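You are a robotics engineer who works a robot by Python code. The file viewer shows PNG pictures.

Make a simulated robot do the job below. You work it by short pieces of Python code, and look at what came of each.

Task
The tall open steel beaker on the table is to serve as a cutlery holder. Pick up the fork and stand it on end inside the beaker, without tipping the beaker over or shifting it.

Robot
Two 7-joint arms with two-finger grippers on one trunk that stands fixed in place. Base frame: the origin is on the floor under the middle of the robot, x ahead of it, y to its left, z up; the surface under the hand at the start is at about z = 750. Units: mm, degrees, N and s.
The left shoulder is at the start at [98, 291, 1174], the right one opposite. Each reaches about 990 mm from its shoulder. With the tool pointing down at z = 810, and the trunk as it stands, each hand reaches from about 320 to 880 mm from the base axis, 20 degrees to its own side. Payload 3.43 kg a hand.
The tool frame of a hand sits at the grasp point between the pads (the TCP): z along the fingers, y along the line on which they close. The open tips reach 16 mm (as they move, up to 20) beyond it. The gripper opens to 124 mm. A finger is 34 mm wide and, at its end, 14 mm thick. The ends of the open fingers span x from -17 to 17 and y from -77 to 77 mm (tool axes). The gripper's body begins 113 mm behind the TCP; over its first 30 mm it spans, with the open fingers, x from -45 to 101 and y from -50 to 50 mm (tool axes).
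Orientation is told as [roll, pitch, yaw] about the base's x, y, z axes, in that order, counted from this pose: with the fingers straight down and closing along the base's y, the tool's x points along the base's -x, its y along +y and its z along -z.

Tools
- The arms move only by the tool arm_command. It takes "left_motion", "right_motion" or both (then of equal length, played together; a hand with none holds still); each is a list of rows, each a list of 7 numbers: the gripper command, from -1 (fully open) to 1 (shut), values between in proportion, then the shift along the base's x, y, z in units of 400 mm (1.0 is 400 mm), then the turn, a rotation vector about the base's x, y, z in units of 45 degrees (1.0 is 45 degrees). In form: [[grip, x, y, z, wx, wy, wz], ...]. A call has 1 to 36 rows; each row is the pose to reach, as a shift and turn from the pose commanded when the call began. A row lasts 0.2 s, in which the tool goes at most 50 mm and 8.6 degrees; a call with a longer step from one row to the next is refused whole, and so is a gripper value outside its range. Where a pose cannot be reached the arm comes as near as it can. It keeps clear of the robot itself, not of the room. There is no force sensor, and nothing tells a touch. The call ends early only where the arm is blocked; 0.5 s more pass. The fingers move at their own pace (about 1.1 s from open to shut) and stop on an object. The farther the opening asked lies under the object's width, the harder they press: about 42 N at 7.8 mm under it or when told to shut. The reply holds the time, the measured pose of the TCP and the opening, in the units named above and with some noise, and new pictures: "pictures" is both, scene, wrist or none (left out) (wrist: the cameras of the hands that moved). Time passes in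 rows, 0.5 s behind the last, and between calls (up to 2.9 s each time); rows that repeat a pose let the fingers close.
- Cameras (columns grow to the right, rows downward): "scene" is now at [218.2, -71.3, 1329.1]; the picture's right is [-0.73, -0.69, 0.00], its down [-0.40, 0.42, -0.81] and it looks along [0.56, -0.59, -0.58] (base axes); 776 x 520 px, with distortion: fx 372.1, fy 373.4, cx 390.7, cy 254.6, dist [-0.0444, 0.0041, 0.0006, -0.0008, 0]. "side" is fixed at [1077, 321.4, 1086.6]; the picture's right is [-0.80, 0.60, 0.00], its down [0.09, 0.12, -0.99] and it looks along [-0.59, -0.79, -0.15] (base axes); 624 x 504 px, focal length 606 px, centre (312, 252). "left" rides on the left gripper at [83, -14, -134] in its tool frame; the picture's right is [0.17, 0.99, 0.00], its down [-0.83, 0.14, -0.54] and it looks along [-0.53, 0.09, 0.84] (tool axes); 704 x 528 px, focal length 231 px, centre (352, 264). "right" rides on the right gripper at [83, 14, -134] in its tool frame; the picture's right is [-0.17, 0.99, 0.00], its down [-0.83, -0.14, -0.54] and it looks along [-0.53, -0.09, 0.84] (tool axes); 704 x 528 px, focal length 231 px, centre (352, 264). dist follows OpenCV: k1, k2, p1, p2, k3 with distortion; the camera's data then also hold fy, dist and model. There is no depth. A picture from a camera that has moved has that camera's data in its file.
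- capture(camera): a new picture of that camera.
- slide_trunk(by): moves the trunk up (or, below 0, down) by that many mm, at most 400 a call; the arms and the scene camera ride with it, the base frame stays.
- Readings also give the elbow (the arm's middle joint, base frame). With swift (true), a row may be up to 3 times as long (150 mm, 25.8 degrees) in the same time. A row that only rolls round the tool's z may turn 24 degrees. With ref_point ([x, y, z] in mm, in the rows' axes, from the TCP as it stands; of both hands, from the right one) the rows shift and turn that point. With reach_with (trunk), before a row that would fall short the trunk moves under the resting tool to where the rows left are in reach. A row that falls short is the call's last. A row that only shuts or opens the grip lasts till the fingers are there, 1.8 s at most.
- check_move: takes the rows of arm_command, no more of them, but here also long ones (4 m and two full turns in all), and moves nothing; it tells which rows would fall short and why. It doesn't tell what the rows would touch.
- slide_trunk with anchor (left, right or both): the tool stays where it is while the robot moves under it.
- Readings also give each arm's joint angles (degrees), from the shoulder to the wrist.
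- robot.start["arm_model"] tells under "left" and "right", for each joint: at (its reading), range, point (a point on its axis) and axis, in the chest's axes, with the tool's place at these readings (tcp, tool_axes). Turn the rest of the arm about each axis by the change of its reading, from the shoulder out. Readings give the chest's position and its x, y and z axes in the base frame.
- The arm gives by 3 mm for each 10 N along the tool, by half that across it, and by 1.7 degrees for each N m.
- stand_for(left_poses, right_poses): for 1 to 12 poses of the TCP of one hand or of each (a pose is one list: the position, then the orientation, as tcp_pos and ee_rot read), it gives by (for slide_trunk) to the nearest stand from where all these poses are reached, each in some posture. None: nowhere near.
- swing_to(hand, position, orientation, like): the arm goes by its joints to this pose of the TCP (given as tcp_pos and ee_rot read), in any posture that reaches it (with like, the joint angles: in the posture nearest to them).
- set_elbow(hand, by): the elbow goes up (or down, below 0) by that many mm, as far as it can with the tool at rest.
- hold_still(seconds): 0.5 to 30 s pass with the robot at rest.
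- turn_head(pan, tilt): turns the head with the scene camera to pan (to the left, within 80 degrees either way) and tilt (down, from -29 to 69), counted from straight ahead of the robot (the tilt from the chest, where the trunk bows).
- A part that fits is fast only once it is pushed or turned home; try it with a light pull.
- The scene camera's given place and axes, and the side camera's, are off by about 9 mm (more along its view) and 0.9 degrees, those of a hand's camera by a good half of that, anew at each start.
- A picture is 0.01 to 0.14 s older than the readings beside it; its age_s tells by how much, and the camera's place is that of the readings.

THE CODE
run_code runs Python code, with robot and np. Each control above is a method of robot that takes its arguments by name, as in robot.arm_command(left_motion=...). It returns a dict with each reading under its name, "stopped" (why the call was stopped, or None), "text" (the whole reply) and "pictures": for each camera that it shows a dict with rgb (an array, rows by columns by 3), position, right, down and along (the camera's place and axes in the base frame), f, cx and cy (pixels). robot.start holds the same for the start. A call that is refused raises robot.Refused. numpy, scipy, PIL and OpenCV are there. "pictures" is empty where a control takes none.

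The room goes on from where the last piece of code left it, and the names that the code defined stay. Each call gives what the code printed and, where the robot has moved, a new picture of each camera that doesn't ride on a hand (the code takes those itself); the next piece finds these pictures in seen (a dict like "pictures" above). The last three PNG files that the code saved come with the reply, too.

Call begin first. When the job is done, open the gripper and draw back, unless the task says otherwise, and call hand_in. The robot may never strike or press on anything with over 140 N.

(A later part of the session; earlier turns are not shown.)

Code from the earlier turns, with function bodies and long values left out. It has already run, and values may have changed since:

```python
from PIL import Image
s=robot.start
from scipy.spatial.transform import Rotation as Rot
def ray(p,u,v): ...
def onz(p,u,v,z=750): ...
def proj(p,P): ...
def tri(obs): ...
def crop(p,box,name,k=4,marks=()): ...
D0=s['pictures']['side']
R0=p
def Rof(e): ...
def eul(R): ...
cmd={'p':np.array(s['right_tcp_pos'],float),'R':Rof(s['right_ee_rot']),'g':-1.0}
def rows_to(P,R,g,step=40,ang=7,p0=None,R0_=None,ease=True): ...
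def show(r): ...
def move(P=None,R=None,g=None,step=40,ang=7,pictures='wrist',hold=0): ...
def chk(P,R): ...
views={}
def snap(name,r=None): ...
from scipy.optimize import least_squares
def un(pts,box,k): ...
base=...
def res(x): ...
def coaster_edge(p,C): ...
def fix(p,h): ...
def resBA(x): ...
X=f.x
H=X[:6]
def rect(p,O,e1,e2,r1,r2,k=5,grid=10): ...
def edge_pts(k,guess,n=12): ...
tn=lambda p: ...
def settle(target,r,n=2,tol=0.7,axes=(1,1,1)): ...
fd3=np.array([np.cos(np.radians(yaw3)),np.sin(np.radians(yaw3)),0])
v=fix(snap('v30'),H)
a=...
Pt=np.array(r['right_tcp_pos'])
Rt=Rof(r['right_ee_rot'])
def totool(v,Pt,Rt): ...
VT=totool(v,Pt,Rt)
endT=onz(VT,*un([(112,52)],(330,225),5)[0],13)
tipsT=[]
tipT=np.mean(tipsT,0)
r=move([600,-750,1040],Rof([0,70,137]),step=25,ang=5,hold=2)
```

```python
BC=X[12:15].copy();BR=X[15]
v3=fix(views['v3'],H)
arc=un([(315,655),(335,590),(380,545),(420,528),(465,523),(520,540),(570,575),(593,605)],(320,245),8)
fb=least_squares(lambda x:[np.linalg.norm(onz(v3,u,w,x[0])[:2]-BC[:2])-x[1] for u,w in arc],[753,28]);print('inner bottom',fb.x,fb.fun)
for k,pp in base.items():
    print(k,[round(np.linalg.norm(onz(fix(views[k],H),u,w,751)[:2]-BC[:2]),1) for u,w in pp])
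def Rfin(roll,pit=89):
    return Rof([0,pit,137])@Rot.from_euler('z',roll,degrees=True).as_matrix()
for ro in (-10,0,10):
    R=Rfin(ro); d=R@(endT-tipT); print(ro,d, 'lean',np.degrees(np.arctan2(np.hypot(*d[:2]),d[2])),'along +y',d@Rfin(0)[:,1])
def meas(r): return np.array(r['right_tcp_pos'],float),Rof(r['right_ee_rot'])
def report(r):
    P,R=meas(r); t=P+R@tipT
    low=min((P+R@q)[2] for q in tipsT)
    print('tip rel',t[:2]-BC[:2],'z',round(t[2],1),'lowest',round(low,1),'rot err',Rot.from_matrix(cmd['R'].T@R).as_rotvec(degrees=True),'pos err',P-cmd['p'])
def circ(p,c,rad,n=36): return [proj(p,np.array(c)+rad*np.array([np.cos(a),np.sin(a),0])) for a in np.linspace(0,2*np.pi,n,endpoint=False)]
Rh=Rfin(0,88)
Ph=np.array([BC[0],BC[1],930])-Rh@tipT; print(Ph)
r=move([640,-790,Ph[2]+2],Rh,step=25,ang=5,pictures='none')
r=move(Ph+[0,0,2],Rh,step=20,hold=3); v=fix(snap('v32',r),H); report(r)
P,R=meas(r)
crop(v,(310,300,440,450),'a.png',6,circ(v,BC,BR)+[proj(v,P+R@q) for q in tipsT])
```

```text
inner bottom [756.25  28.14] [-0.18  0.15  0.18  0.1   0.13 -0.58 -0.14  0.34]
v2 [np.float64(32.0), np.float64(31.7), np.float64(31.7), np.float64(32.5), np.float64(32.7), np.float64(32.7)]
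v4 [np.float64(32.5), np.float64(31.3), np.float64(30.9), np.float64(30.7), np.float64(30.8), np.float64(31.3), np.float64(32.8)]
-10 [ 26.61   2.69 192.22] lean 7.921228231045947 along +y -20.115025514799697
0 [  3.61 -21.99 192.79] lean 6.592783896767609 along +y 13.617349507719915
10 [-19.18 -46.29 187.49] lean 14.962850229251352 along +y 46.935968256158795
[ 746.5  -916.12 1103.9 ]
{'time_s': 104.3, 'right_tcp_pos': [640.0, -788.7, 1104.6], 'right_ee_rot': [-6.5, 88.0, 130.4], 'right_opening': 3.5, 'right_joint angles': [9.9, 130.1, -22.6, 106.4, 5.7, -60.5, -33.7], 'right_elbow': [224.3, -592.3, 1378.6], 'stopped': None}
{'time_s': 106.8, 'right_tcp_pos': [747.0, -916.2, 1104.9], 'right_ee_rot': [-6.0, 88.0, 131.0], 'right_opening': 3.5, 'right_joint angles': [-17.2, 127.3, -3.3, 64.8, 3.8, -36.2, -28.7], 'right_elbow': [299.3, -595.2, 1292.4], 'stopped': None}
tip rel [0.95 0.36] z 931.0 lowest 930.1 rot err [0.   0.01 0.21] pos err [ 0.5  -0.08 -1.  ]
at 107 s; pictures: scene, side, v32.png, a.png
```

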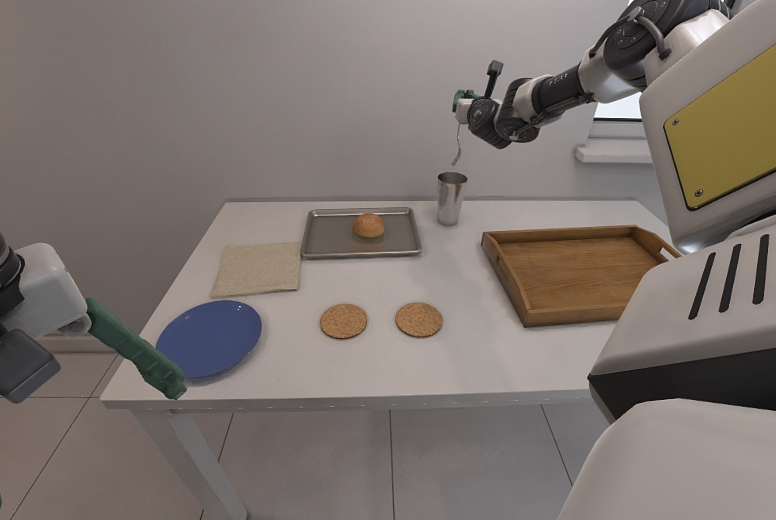

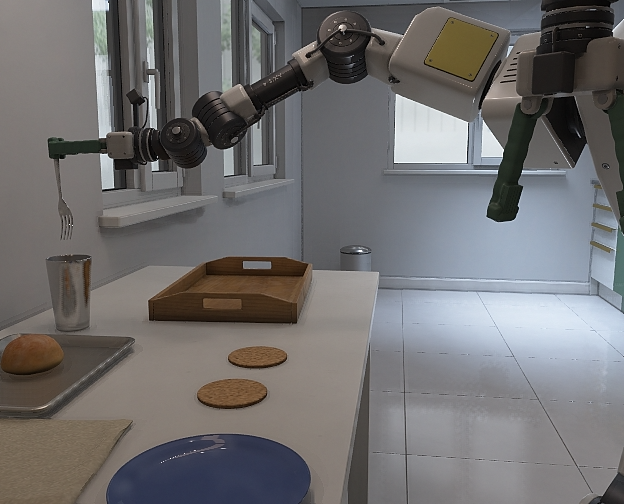

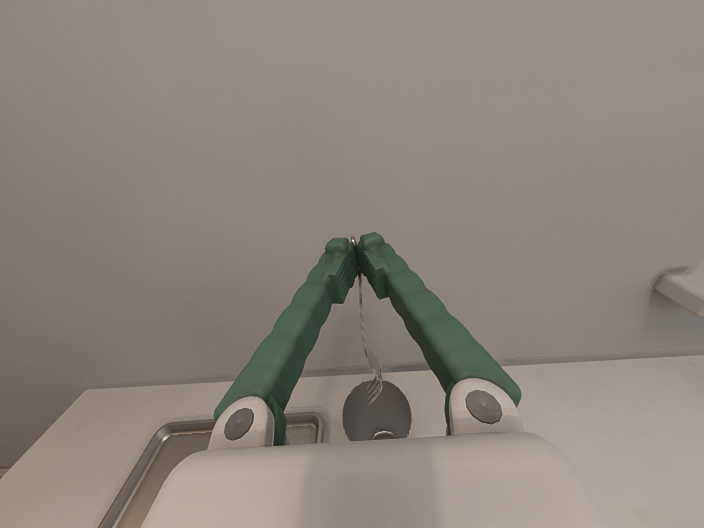

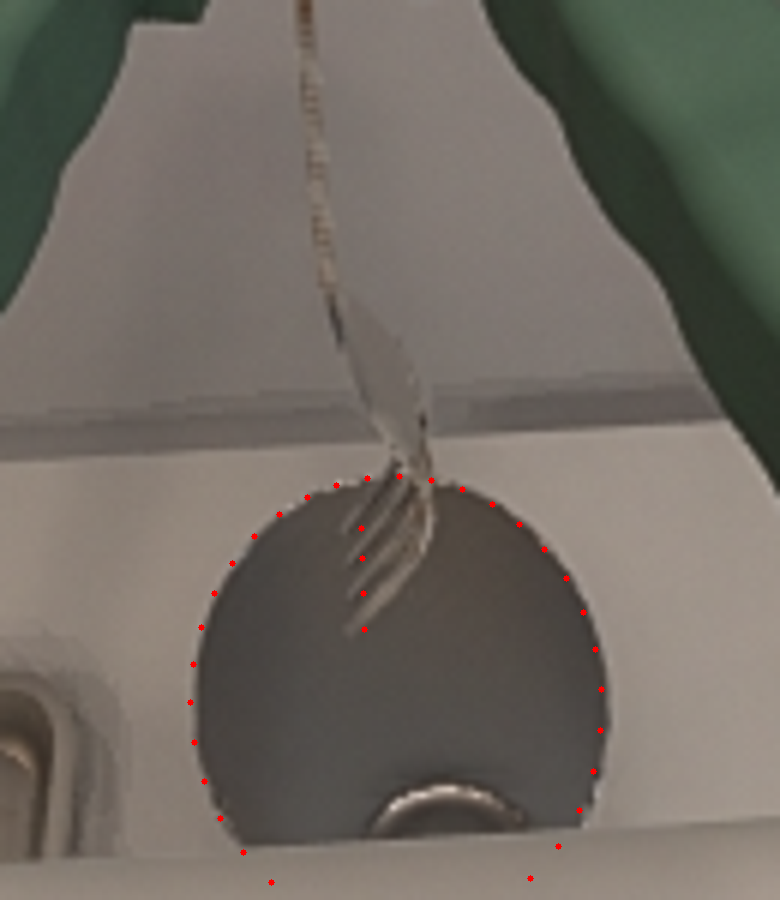

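```python
VT2=totool(v,P,R);print(VT2['position'],VT2['along'],VT['along'])
VT0=fix(totool(R0,np.array(s['right_tcp_pos']),Rof(s['right_ee_rot'])),H);print(VT0['position'],VT0['along'])
for k in ('v3','v4','v6','v9','v11','v13','v22','v23','v29','v30','v31','v32'):
    q=totool(views[k],views[k]['cmd_p'],views[k]['cmd_R']);print(k,q['position'],q['along']*100)
```

```text
[  90.06   10.15 -139.99] [-0.53 -0.09  0.84] [-0.53 -0.09  0.84]
[  88.15   11.52 -136.07] [-0.53 -0.09  0.84]
v3 [  81.23   10.76 -131.51] [-53.03  -8.48  84.35]
v4 [  80.4    11.6  -133.71] [-53.08  -8.49  84.32]
v6 [  81.08   14.18 -133.7 ] [-53.03  -9.06  84.29]
v9 [  84.45   12.46 -132.9 ] [-53.39  -9.01  84.07]
v11 [  82.05   14.01 -133.  ] [-53.39  -8.74  84.1 ]
v13 [  80.99   13.99 -133.7 ] [-53.14  -8.8   84.25]
v22 [  82.89   15.74 -132.8 ] [-53.12  -8.91  84.26]
v23 [  83.38   15.94 -133.5 ] [-53.2   -8.86  84.21]
v29 [  84.14   17.52 -132.8 ] [-53.18  -9.36  84.18]
v30 [  82.88   17.25 -132.3 ] [-52.93  -9.42  84.32]
v31 [  81.5    11.47 -132.79] [-53.12  -8.97  84.25]
v32 [  82.44   13.07 -134.9 ] [-53.28  -9.21  84.12]
at 107 s; pictures: none, as the robot has not moved
```

```python
N=totool(R0,np.array(s['right_tcp_pos']),Rof(s['right_ee_rot']));N['position']=np.array([83.,14,-134]);VT=fix(N,H)
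endT=onz(VT,*un([(112,52)],(330,225),5)[0],13);print('end',endT)
def onsph(uv,L):
    o,d=ray(VT,*uv); ts=np.linspace(150,400,2500); Q=o+ts[:,None]*d
    return Q[np.argmin(np.abs(np.linalg.norm(Q-endT,axis=1)-L))]
tipsT=[onsph(uv,194.2) for uv in un([(341,533),(347,563),(348,597),(346,634)],(310,300),6)]
tipT=np.mean(tipsT,0);print(np.array(tipsT))
# fork outline points in tool frame
ax=(tipT-endT)/np.linalg.norm(tipT-endT); wd=np.array(tipsT[0])-tipsT[3]; wd-=ax*(wd@ax); wd/=np.linalg.norm(wd); fn=np.cross(ax,wd); fn*=-np.sign(fn[1])
prof=[(0,2,6),(20,3,6),(35,4,6),(45,5,6),(50,5.3,5.5),(55,6,5.5),(70,7.5,4.5),(110,10.5,3),(130,7,9),(150,1.5,11.5),(162,1.5,11.5),(178,9,11),(194,19,10)]
FK=[]
for s_,h,w in prof:
    hh=h-(2+17*s_/194)
    for sg in (-1,1):
        for th in (-1.5,1.5): FK.append(endT+ax*s_+fn*(hh+th*(s_<190))+wd*w*sg)
FK=np.array(FK)
def finger_pts(op):
    out=[]
    for sg in (-1,1):
        for z in np.arange(19,-100,-3.):
            yin=op/2+(13-z)*(30-op/2)/115 ; xw=17 if z>2 else 14
            for y in np.linspace(yin,yin+18,5):
                for x in (-xw,xw): out.append([x,sg*y,z])
    return np.array(out)
rimP=np.array([BC+BR*np.array([np.cos(a),np.sin(a),0]) for a in np.linspace(0,2*np.pi,180)])
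def clear(P,R):
    W=P+FK@R.T; rr=np.linalg.norm(W[:,:2]-BC[:2],axis=1); wall=28.5+(W[:,2]-755)/(BC[2]-755)*(BR-1-28.5)
    ins=W[:,2]<BC[2]+4
    out=[round(float((wall-rr)[ins&(W[:,2]>840)].min()),1) if (ins&(W[:,2]>840)).any() else None, round(float((wall-rr)[W[:,2]<=840].min()),1) if (W[:,2]<=840).any() else None]
    for op in (3.5,20,40):
        F=P+finger_pts(op)@R.T; out.append(round(float(np.linalg.norm(F[:,None]-rimP[None],axis=2).min()),1))
    return out
for ro,pit,off in ((5,89,5),(7,89,5),(7,89,8),(9,89,8),(9,89,10),(10,89,12)):
    R=Rfin(ro,pit); d=R@(endT-tipT); u=np.r_[d[:2]/np.linalg.norm(d[:2]),0]
    P=np.array([BC[0],BC[1],755])-off*u-R@tipT
    print(ro,pit,off,P,'lean',round(np.degrees(np.arctan2(np.hypot(*d[:2]),d[2])),1),clear(P,R))
```

```text
end [18.48 -1.63 13.  ]
[[-175.15  -15.98    9.3 ]
 [-175.02  -15.08    3.43]
 [-174.56  -15.14   -3.04]
 [-173.86  -15.75   -9.84]]
5 89 5 [ 732.66 -921.22  927.61] lean 10.3 [15.8, 10.5, 18.5, 18.5, 18.6]
7 89 5 [ 728.92 -925.72  926.43] lean 12.1 [11.7, 9.2, 17.3, 17.4, 18.8]
7 89 8 [ 729.91 -922.88  926.43] lean 12.1 [14.7, 11.9, 17.0, 17.0, 17.6]
9 89 8 [ 726.26 -927.39  925.05] lean 14.0 [9.5, 10.9, 16.0, 16.0, 18.5]
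9 89 10 [ 727.02 -925.55  925.05] lean 14.0 [11.5, 12.3, 15.7, 15.8, 17.3]
10 89 12 [ 726.02 -925.97  924.28] lean 14.9 [11.2, 10.8, 14.8, 14.9, 16.8]
at 107 s; pictures: none, as the robot has not moved
```

```python
Rend=Rfin(12,89); d=Rend@(endT-tipT); u=np.r_[d[:2]/np.linalg.norm(d[:2]),0]
def pose(ro,ztip,off=8):
    R=Rfin(ro,89); return np.array([BC[0],BC[1],ztip])-off*u-R@tipT,R
for a in ((3,860),(3,820),(5,770),(10,765),(11,758),(12,755)):
    print(a,clear(*pose(*a)))
P,R=pose(3,915); r=move(P+[0,0,1],R,step=10,ang=2,pictures='none')
P,R=pose(3,825); r=move(P+[0,0,1],R,step=10,ang=2,hold=2); v=fix(snap('v33',r),H); report(r); print(clear(*meas(r)))
P,R=meas(r)
crop(v,(300,280,450,430),'a.png',6,circ(v,BC,BR)+[proj(v,P+R@q) for q in tipsT])
```

```text
(3, 860) [23.2, None, 124.7, 124.3, 124.3]
(3, 820) [19.7, 19.9, 84.7, 84.4, 84.4]
(5, 770) [21.7, 14.3, 33.1, 33.2, 33.1]
(10, 765) [12.3, 11.0, 25.4, 25.4, 27.2]
(11, 758) [6.4, 9.8, 18.1, 18.5, 22.5]
(12, 755) [2.8, 9.0, 14.7, 16.4, 22.2]
{'time_s': 107.6, 'right_tcp_pos': [738.6, -914.4, 1088.3], 'right_ee_rot': [-70.5, 86.9, 66.6], 'right_opening': 3.5, 'right_joint angles': [-18.1, 125.9, -3.1, 66.5, 6.5, -39.2, -28.0], 'right_elbow': [294.3, -605.4, 1285.7], 'stopped': None}
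{'time_s': 110.2, 'right_tcp_pos': [737.9, -913.6, 996.8], 'right_ee_rot': [-69.9, 86.9, 67.1], 'right_opening': 3.5, 'right_joint angles': [-34.9, 126.4, 2.7, 60.4, 10.2, -43.5, -23.6], 'right_elbow': [323.7, -600.5, 1223.9], 'stopped': None}
tip rel [2.05 7.99] z 823.2 lowest 822.5 rot err [ 0.02 -0.07 -0.09] pos err [-1.13  0.86 -2.77]
[19.2, 19.0, 87.9, 87.6, 87.6]
at 110 s; pictures: scene, side, v33.png, a.png
```

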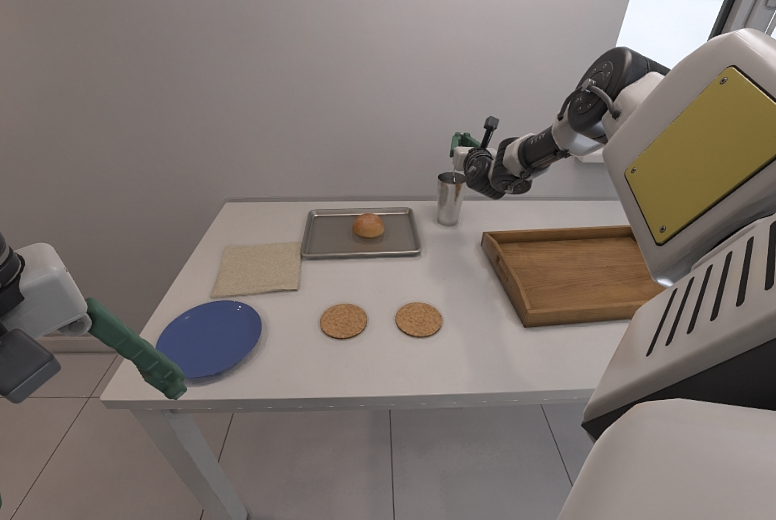

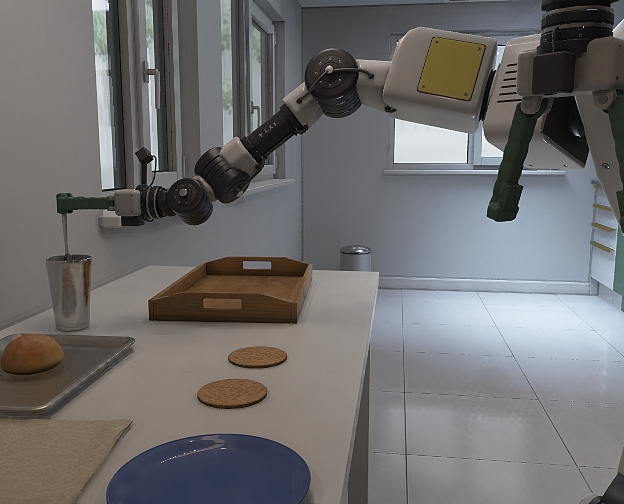

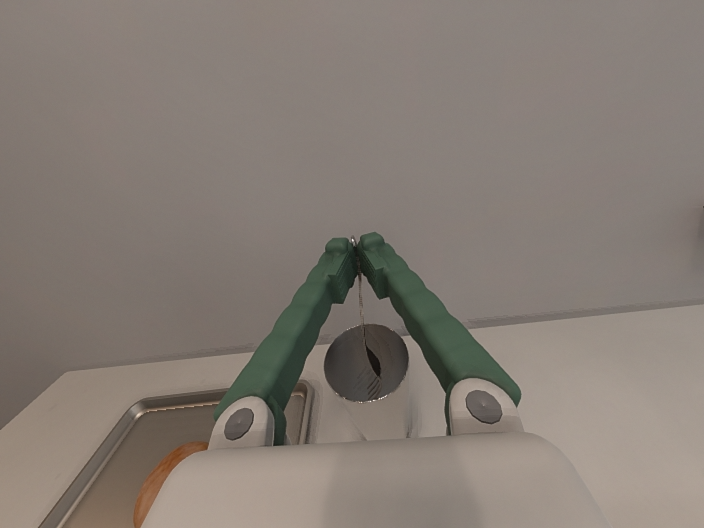

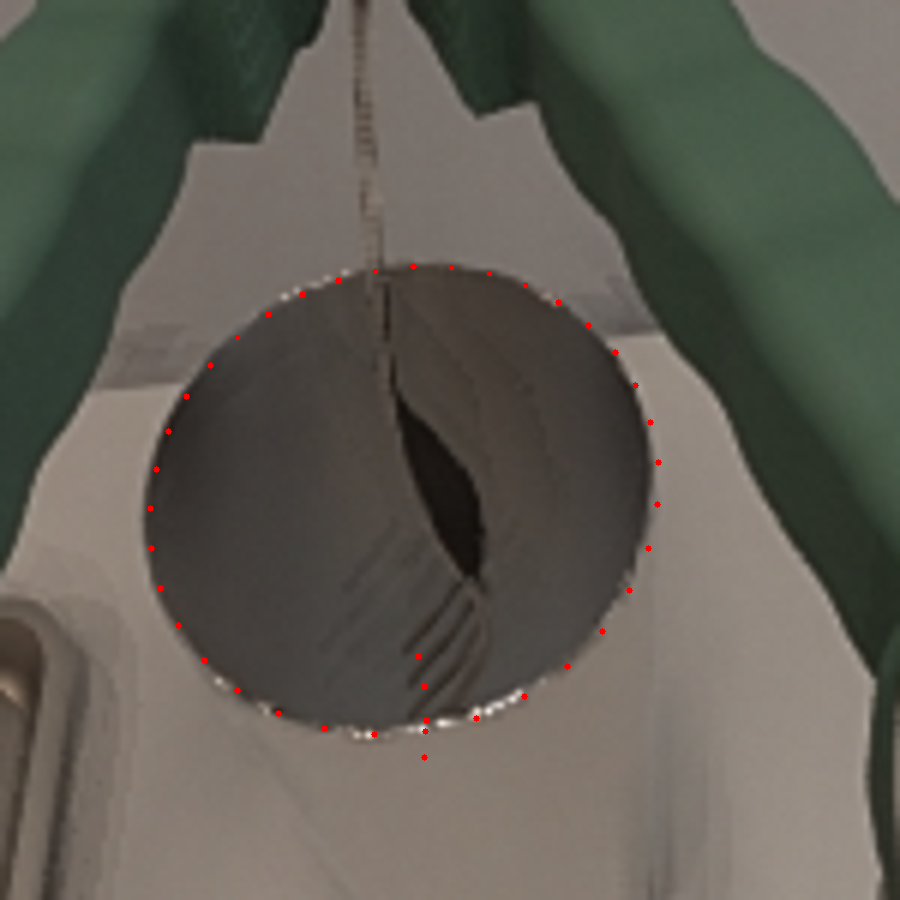

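```python
P,R=pose(5,785); r=move(P+[0,0,2],R,step=8,ang=2,hold=1,pictures='none'); report(r)
P,R=pose(10,767); r=move(P+[0,0,2],R,step=4,ang=1,hold=3); v=fix(snap('v34',r),H); report(r); print(clear(*meas(r)))
P,R=meas(r)
crop(v,(270,220,440,400),'a.png',5,circ(v,BC,BR))
crop(robot.capture(camera='side')['pictures']['side'],(20,200,260,345),'b.png',4)
```

```text
{'time_s': 111.7, 'right_tcp_pos': [735.3, -917.6, 958.1], 'right_ee_rot': [-78.8, 85.2, 58.2], 'right_opening': 3.5, 'right_joint angles': [-43.4, 126.6, 6.2, 55.8, 11.7, -44.3, -19.6], 'right_elbow': [333.0, -595.8, 1191.2], 'stopped': None}
tip rel [3.46 7.69] z 785.3 lowest 784.7 rot err [ 0.04  0.07 -0.29] pos err [ 0.4   1.27 -1.51]
{'time_s': 113.8, 'right_tcp_pos': [724.0, -929.3, 936.6], 'right_ee_rot': [-83.5, 80.1, 53.6], 'right_opening': 3.5, 'right_joint angles': [-48.0, 125.4, 8.8, 53.0, 14.1, -43.7, -15.4], 'right_elbow': [326.6, -602.6, 1169.6], 'stopped': None}
tip rel [2.15 7.61] z 767.2 lowest 766.6 rot err [ 0.17 -0.15 -0.17] pos err [-0.68  0.45 -1.68]
[12.7, 11.4, 27.7, 27.6, 29.3]
at 114 s; pictures: scene, side, v34.png, a.png, b.png
```

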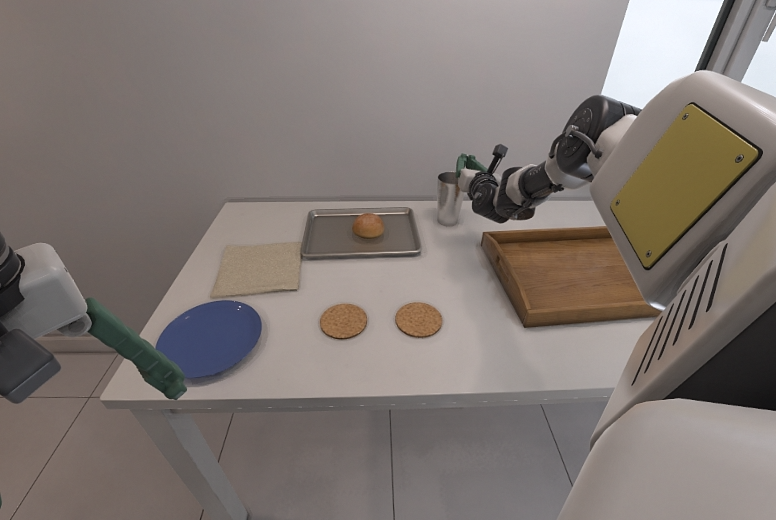

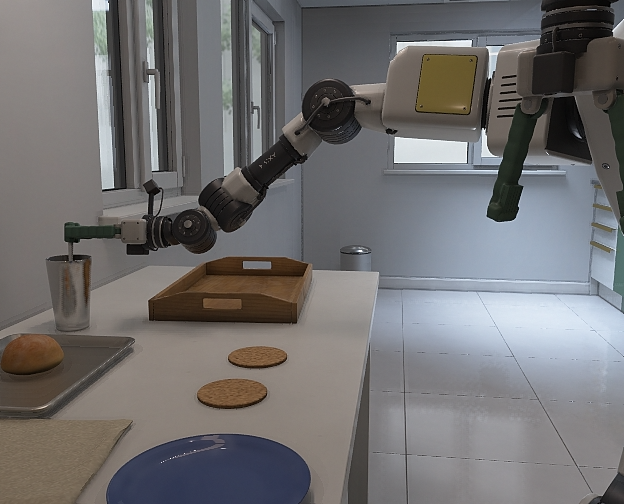

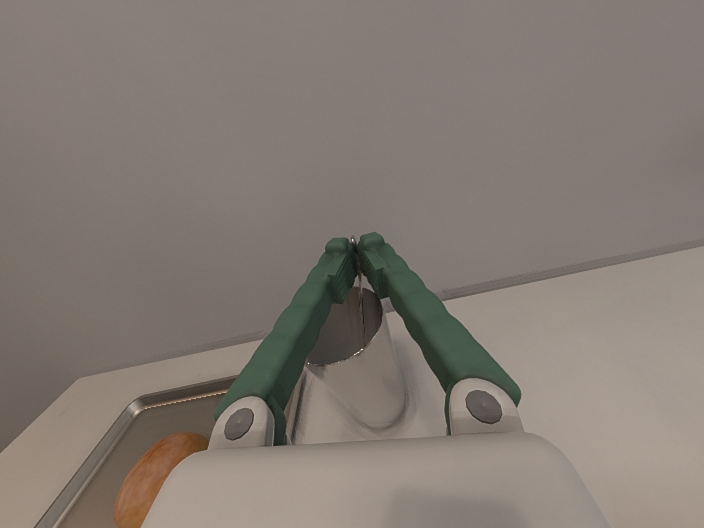

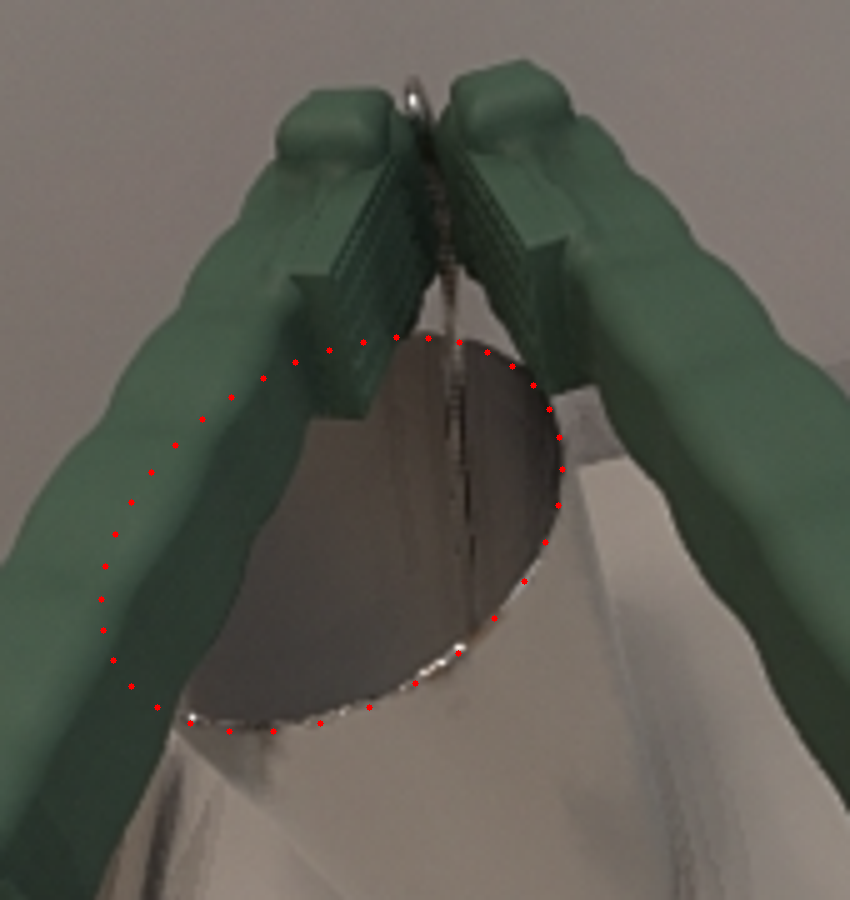

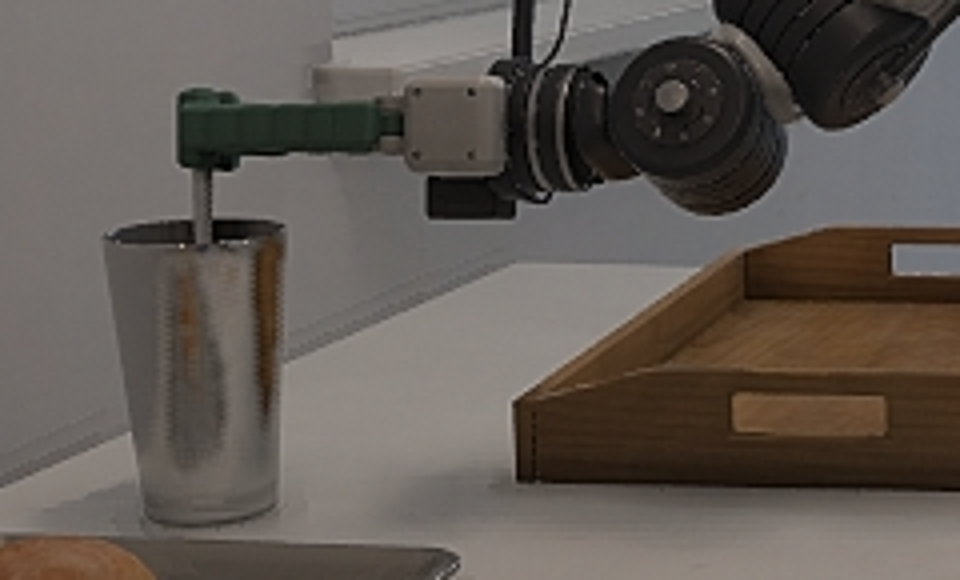

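```python
for zt in (762,759,757,755):
    P,R=pose(11,zt); r=move(P+[0,0,2],R,step=3,ang=1,hold=2,pictures='none'); report(r); print(clear(*meas(r)))
    if r['right_tcp_pos'][2]-cmd['p'][2]>0.5: break
v=fix(snap('v35'),H)
crop(v,(270,220,440,400),'a.png',5,circ(v,BC,BR))
```

```text
{'time_s': 114.9, 'right_tcp_pos': [721.3, -929.7, 930.5], 'right_ee_rot': [-84.3, 79.2, 52.7], 'right_opening': 3.5, 'right_joint angles': [-49.7, 125.4, 9.7, 51.8, 14.4, -43.7, -14.1], 'right_elbow': [326.6, -602.7, 1165.4], 'stopped': None}
tip rel [1.45 9.03] z 761.8 lowest 761.3 rot err [ 0.09 -0.08 -0.25] pos err [-1.36  2.2  -1.96]
[11.6, 10.0, 21.9, 22.0, 24.9]
{'time_s': 115.6, 'right_tcp_pos': [722.5, -930.6, 928.7], 'right_ee_rot': [-84.4, 79.3, 52.6], 'right_opening': 3.5, 'right_joint angles': [-50.2, 125.5, 9.9, 51.5, 14.4, -43.7, -13.9], 'right_elbow': [327.7, -600.4, 1162.9], 'stopped': None}
tip rel [2.52 7.86] z 760.0 lowest 759.4 rot err [ 0.09 -0.06 -0.35] pos err [-0.16  1.3  -0.76]
[7.7, 10.7, 20.1, 20.3, 23.6]
{'time_s': 116.3, 'right_tcp_pos': [721.7, -931.4, 926.6], 'right_ee_rot': [-84.4, 79.3, 52.6], 'right_opening': 3.5, 'right_joint angles': [-50.8, 125.6, 10.1, 51.1, 14.4, -43.7, -13.6], 'right_elbow': [328.0, -601.4, 1159.8], 'stopped': None}
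tip rel [1.72 7.06] z 757.9 lowest 757.3 rot err [ 0.09 -0.06 -0.35] pos err [-0.96  0.5  -0.86]
[6.5, 9.5, 18.3, 18.8, 22.9]
{'time_s': 117.0, 'right_tcp_pos': [722.3, -930.2, 924.9], 'right_ee_rot': [-84.7, 79.2, 52.2], 'right_opening': 3.5, 'right_joint angles': [-51.3, 125.7, 10.3, 50.8, 14.3, -43.7, -13.4], 'right_elbow': [327.7, -601.1, 1160.5], 'stopped': None}
tip rel [2.7  8.34] z 756.2 lowest 755.7 rot err [-0.    0.01 -0.24] pos err [-0.36  1.7  -0.56]
[6.5, 10.5, 16.3, 16.7, 20.8]
at 117 s; pictures: scene, side, v35.png, a.png
```

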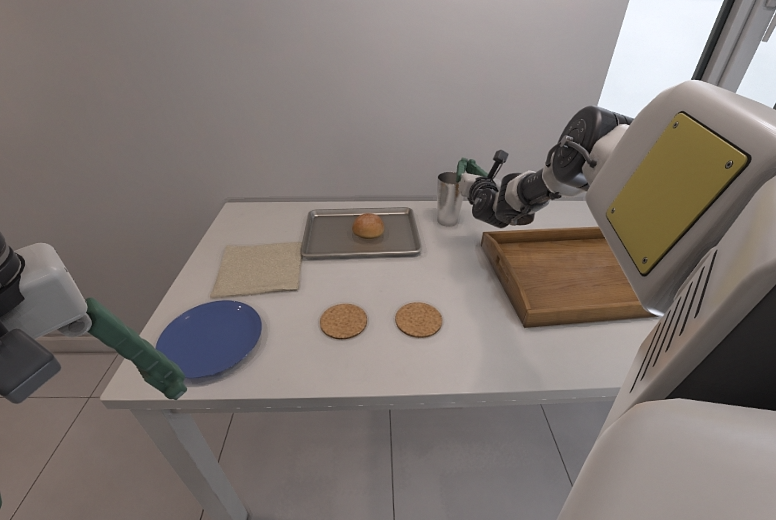

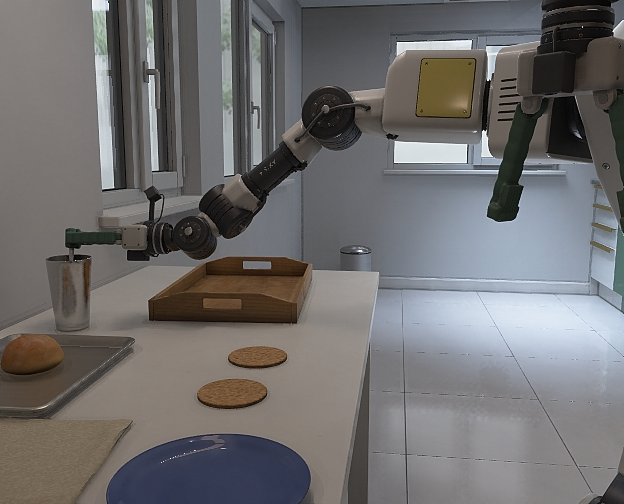

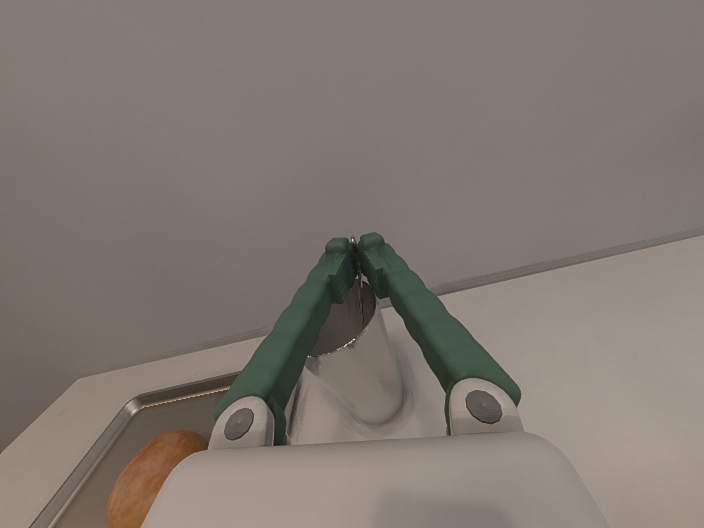

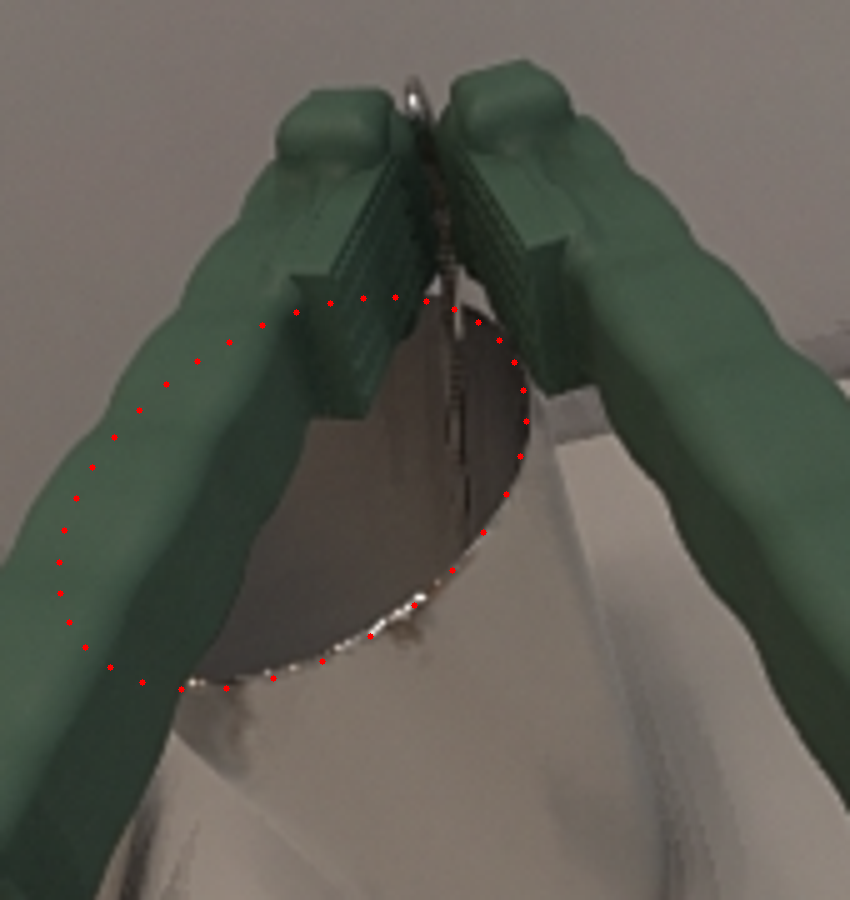

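```python
for zt in (753,751):
    P,R=pose(11,zt); r=move(P+[0,0,2],R,step=3,ang=1,hold=2,pictures='none'); report(r); print(clear(*meas(r)))
    e=Rot.from_matrix(cmd['R'].T@meas(r)[1]).as_rotvec(degrees=True)
    if r['right_tcp_pos'][2]-cmd['p'][2]>0.5 or abs(e[1])>0.3: break
v=fix(snap('v36'),H)
crop(v,(270,220,440,400),'a.png',5,circ(v,BC,BR))
```

```text
{'time_s': 117.7, 'right_tcp_pos': [722.0, -930.2, 924.7], 'right_ee_rot': [-85.2, 79.2, 51.8], 'right_opening': 3.5, 'right_joint angles': [-51.4, 125.7, 10.4, 50.7, 14.4, -43.8, -13.3], 'right_elbow': [325.6, -598.5, 1156.4], 'stopped': None}
tip rel [2.55 8.21] z 756.0 lowest 755.5 rot err [ 0.1   0.08 -0.24] pos err [-0.66  1.7   1.24]
[6.4, 10.3, 16.2, 16.6, 20.8]
at 118 s; pictures: scene, side, v36.png, a.png
```

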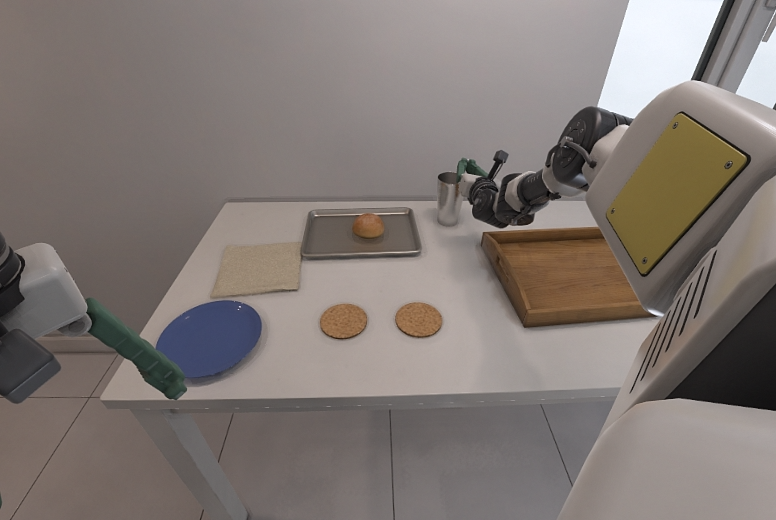

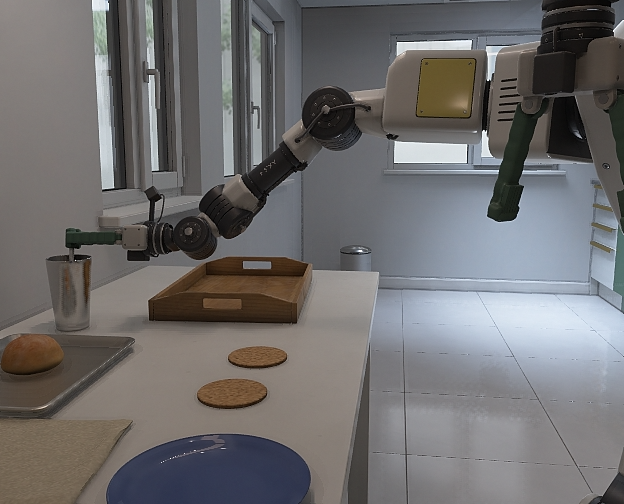

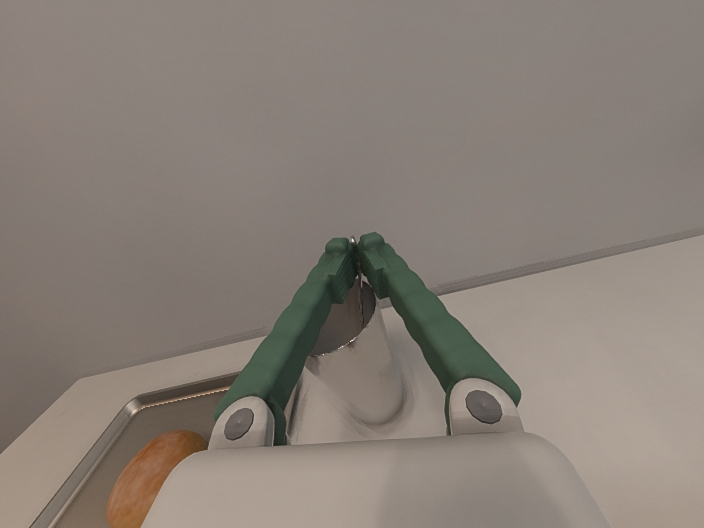

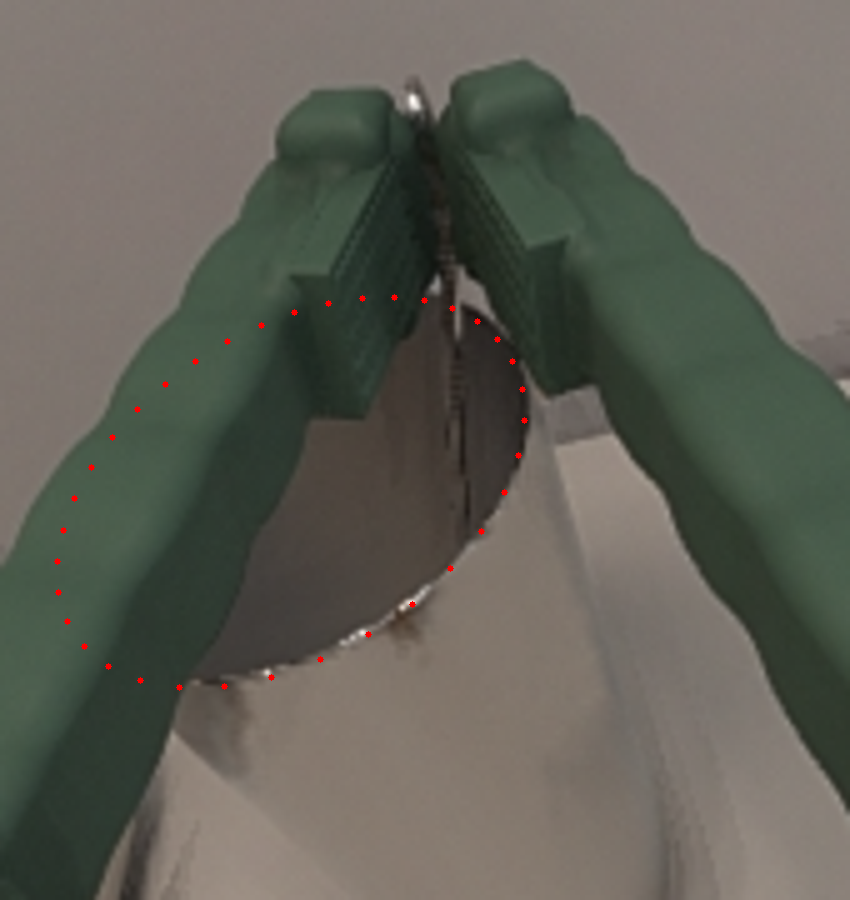

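```python
r=move(cmd['p']+[0,0,1.5],hold=1,pictures='none')
for g in (0.87,0.79,0.7,0.55):
    r=move(g=g,hold=3,pictures='none')
v=fix(snap('v37'),H); print(clear(*meas(r)))
crop(v,(270,220,440,400),'a.png',5,circ(v,BC,BR))
crop(robot.capture(camera='side')['pictures']['side'],(20,200,260,345),'b.png',4)
```

```text
{'time_s': 118.2, 'right_tcp_pos': [722.0, -930.1, 924.7], 'right_ee_rot': [-85.3, 79.2, 51.7], 'right_opening': 3.5, 'right_joint angles': [-51.4, 125.7, 10.4, 50.8, 14.4, -43.9, -13.3], 'right_elbow': [326.8, -600.0, 1161.4], 'stopped': None}
{'time_s': 119.2, 'right_tcp_pos': [724.0, -930.9, 922.9], 'right_ee_rot': [-85.2, 79.2, 51.8], 'right_opening': 7.9, 'right_joint angles': [-51.5, 125.7, 10.4, 50.8, 14.4, -43.9, -13.3], 'right_elbow': [328.0, -600.9, 1160.9], 'stopped': None}
{'time_s': 120.4, 'right_tcp_pos': [724.1, -931.0, 922.8], 'right_ee_rot': [-85.2, 79.2, 51.8], 'right_opening': 12.8, 'right_joint angles': [-51.5, 125.7, 10.4, 50.7, 14.4, -43.9, -13.3], 'right_elbow': [328.0, -600.9, 1160.9], 'stopped': None}
{'time_s': 121.8, 'right_tcp_pos': [724.0, -931.0, 922.8], 'right_ee_rot': [-85.2, 79.2, 51.8], 'right_opening': 19.0, 'right_joint angles': [-51.5, 125.7, 10.4, 50.7, 14.4, -43.9, -13.3], 'right_elbow': [328.0, -600.9, 1160.9], 'stopped': None}
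{'time_s': 123.0, 'right_tcp_pos': [724.0, -931.0, 922.8], 'right_ee_rot': [-85.2, 79.2, 51.8], 'right_opening': 28.0, 'right_joint angles': [-51.5, 125.7, 10.4, 50.7, 14.4, -43.9, -13.3], 'right_elbow': [328.0, -600.9, 1160.9], 'stopped': None}
[6.1, 10.0, 14.2, 14.7, 19.1]
at 123 s; pictures: scene, side, v37.png, a.png, b.png
```

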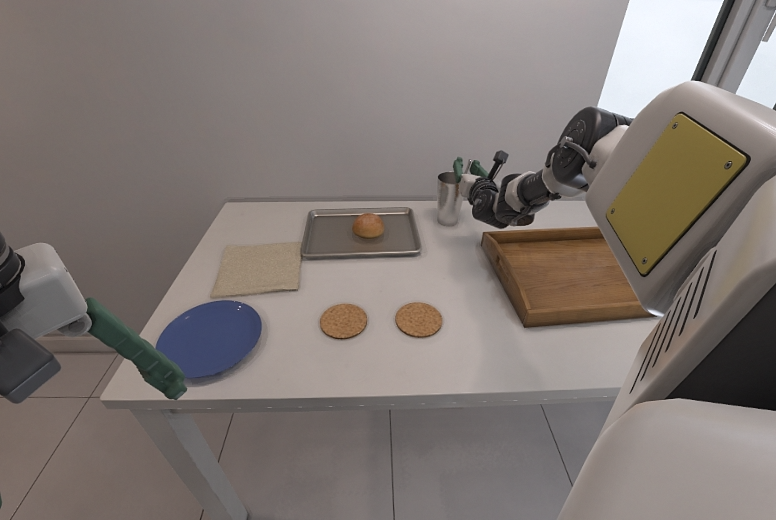

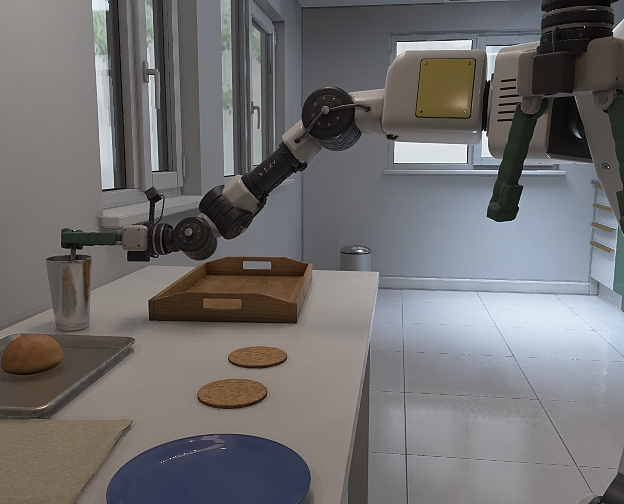

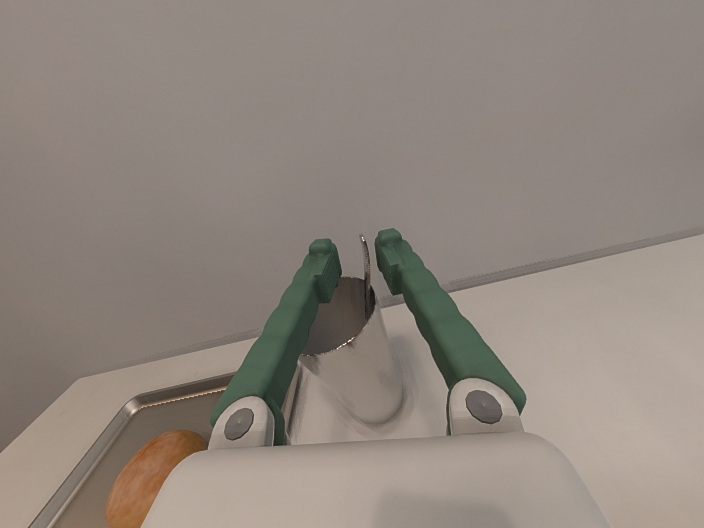

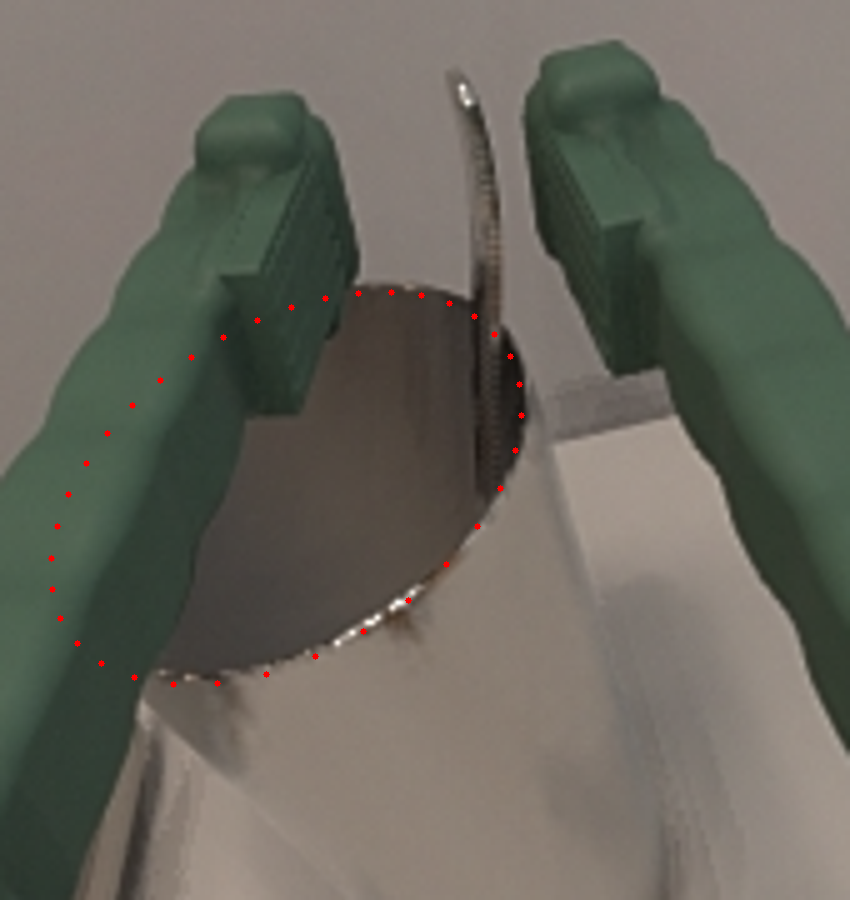

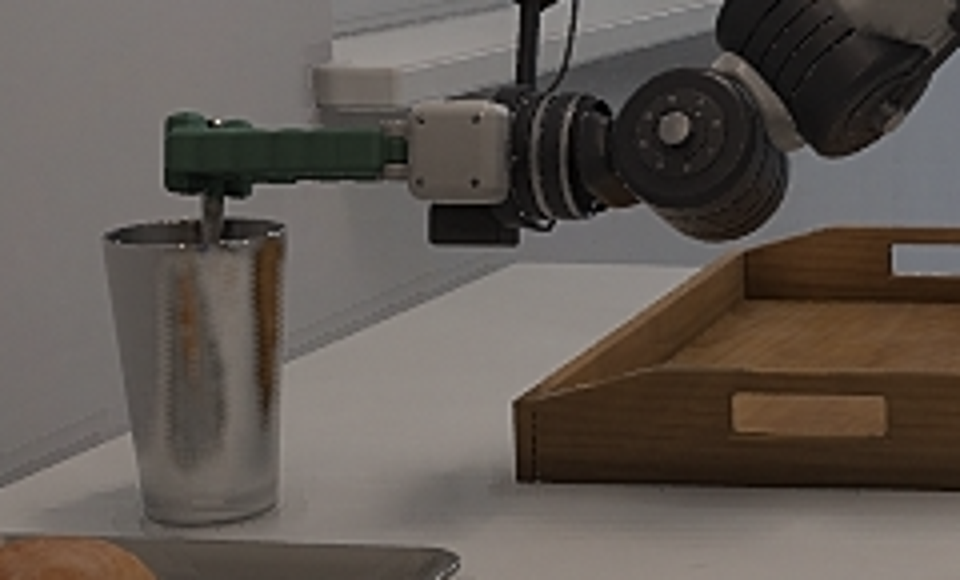

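```python
r=move(g=0.1,hold=2,pictures='none')
r=move(cmd['p']+cmd['R']@np.array([70,0,-10]),step=10,pictures='none')
r=move([735,-885,1020],Rof([0,70,137]),g=-1,step=15,ang=4,hold=3); v=fix(snap('v38',r),H)
crop(v,(310,240,440,400),'a.png',6,circ(v,BC,BR))
r=move([560,-700,1070],Rof([0,50,137]),step=30,ang=5,pictures='none')
r=robot.hold_still(seconds=4)
Dn=robot.capture(camera='side')['pictures']['side']
a=np.hstack([np.array(Image.fromarray(q['rgb']).crop((30,215,115,345)).resize((510,780),Image.BICUBIC)) for q in (D0,Dn)])
Image.fromarray(a).save('b.png')
```

```text
{'time_s': 124.2, 'right_tcp_pos': [724.0, -931.0, 922.8], 'right_ee_rot': [-85.2, 79.2, 51.8], 'right_opening': 55.9, 'right_joint angles': [-51.5, 125.7, 10.4, 50.7, 14.4, -43.9, -13.3], 'right_elbow': [328.0, -600.9, 1160.9], 'stopped': None}
{'time_s': 126.3, 'right_tcp_pos': [705.4, -935.1, 992.1], 'right_ee_rot': [-84.9, 79.2, 52.1], 'right_opening': 55.9, 'right_joint angles': [-35.5, 121.9, 2.3, 60.8, 16.4, -43.1, -20.6], 'right_elbow': [298.9, -614.4, 1222.9], 'stopped': None}
{'time_s': 128.2, 'right_tcp_pos': [734.5, -884.1, 1019.6], 'right_ee_rot': [-0.5, 70.2, 136.8], 'right_opening': 124.4, 'right_joint angles': [-17.5, 127.2, 0.3, 69.3, -8.0, -24.7, -25.7], 'right_elbow': [300.1, -594.4, 1300.6], 'stopped': None}
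{'time_s': 130.5, 'right_tcp_pos': [558.8, -699.5, 1067.9], 'right_ee_rot': [-0.3, 50.1, 136.8], 'right_opening': 124.4, 'right_joint angles': [29.0, 132.8, -14.6, 117.8, -40.4, -20.9, -12.0], 'right_elbow': [149.6, -580.0, 1433.6], 'stopped': None}
at 134 s; pictures: scene, side, v38.png, a.png, b.png
```

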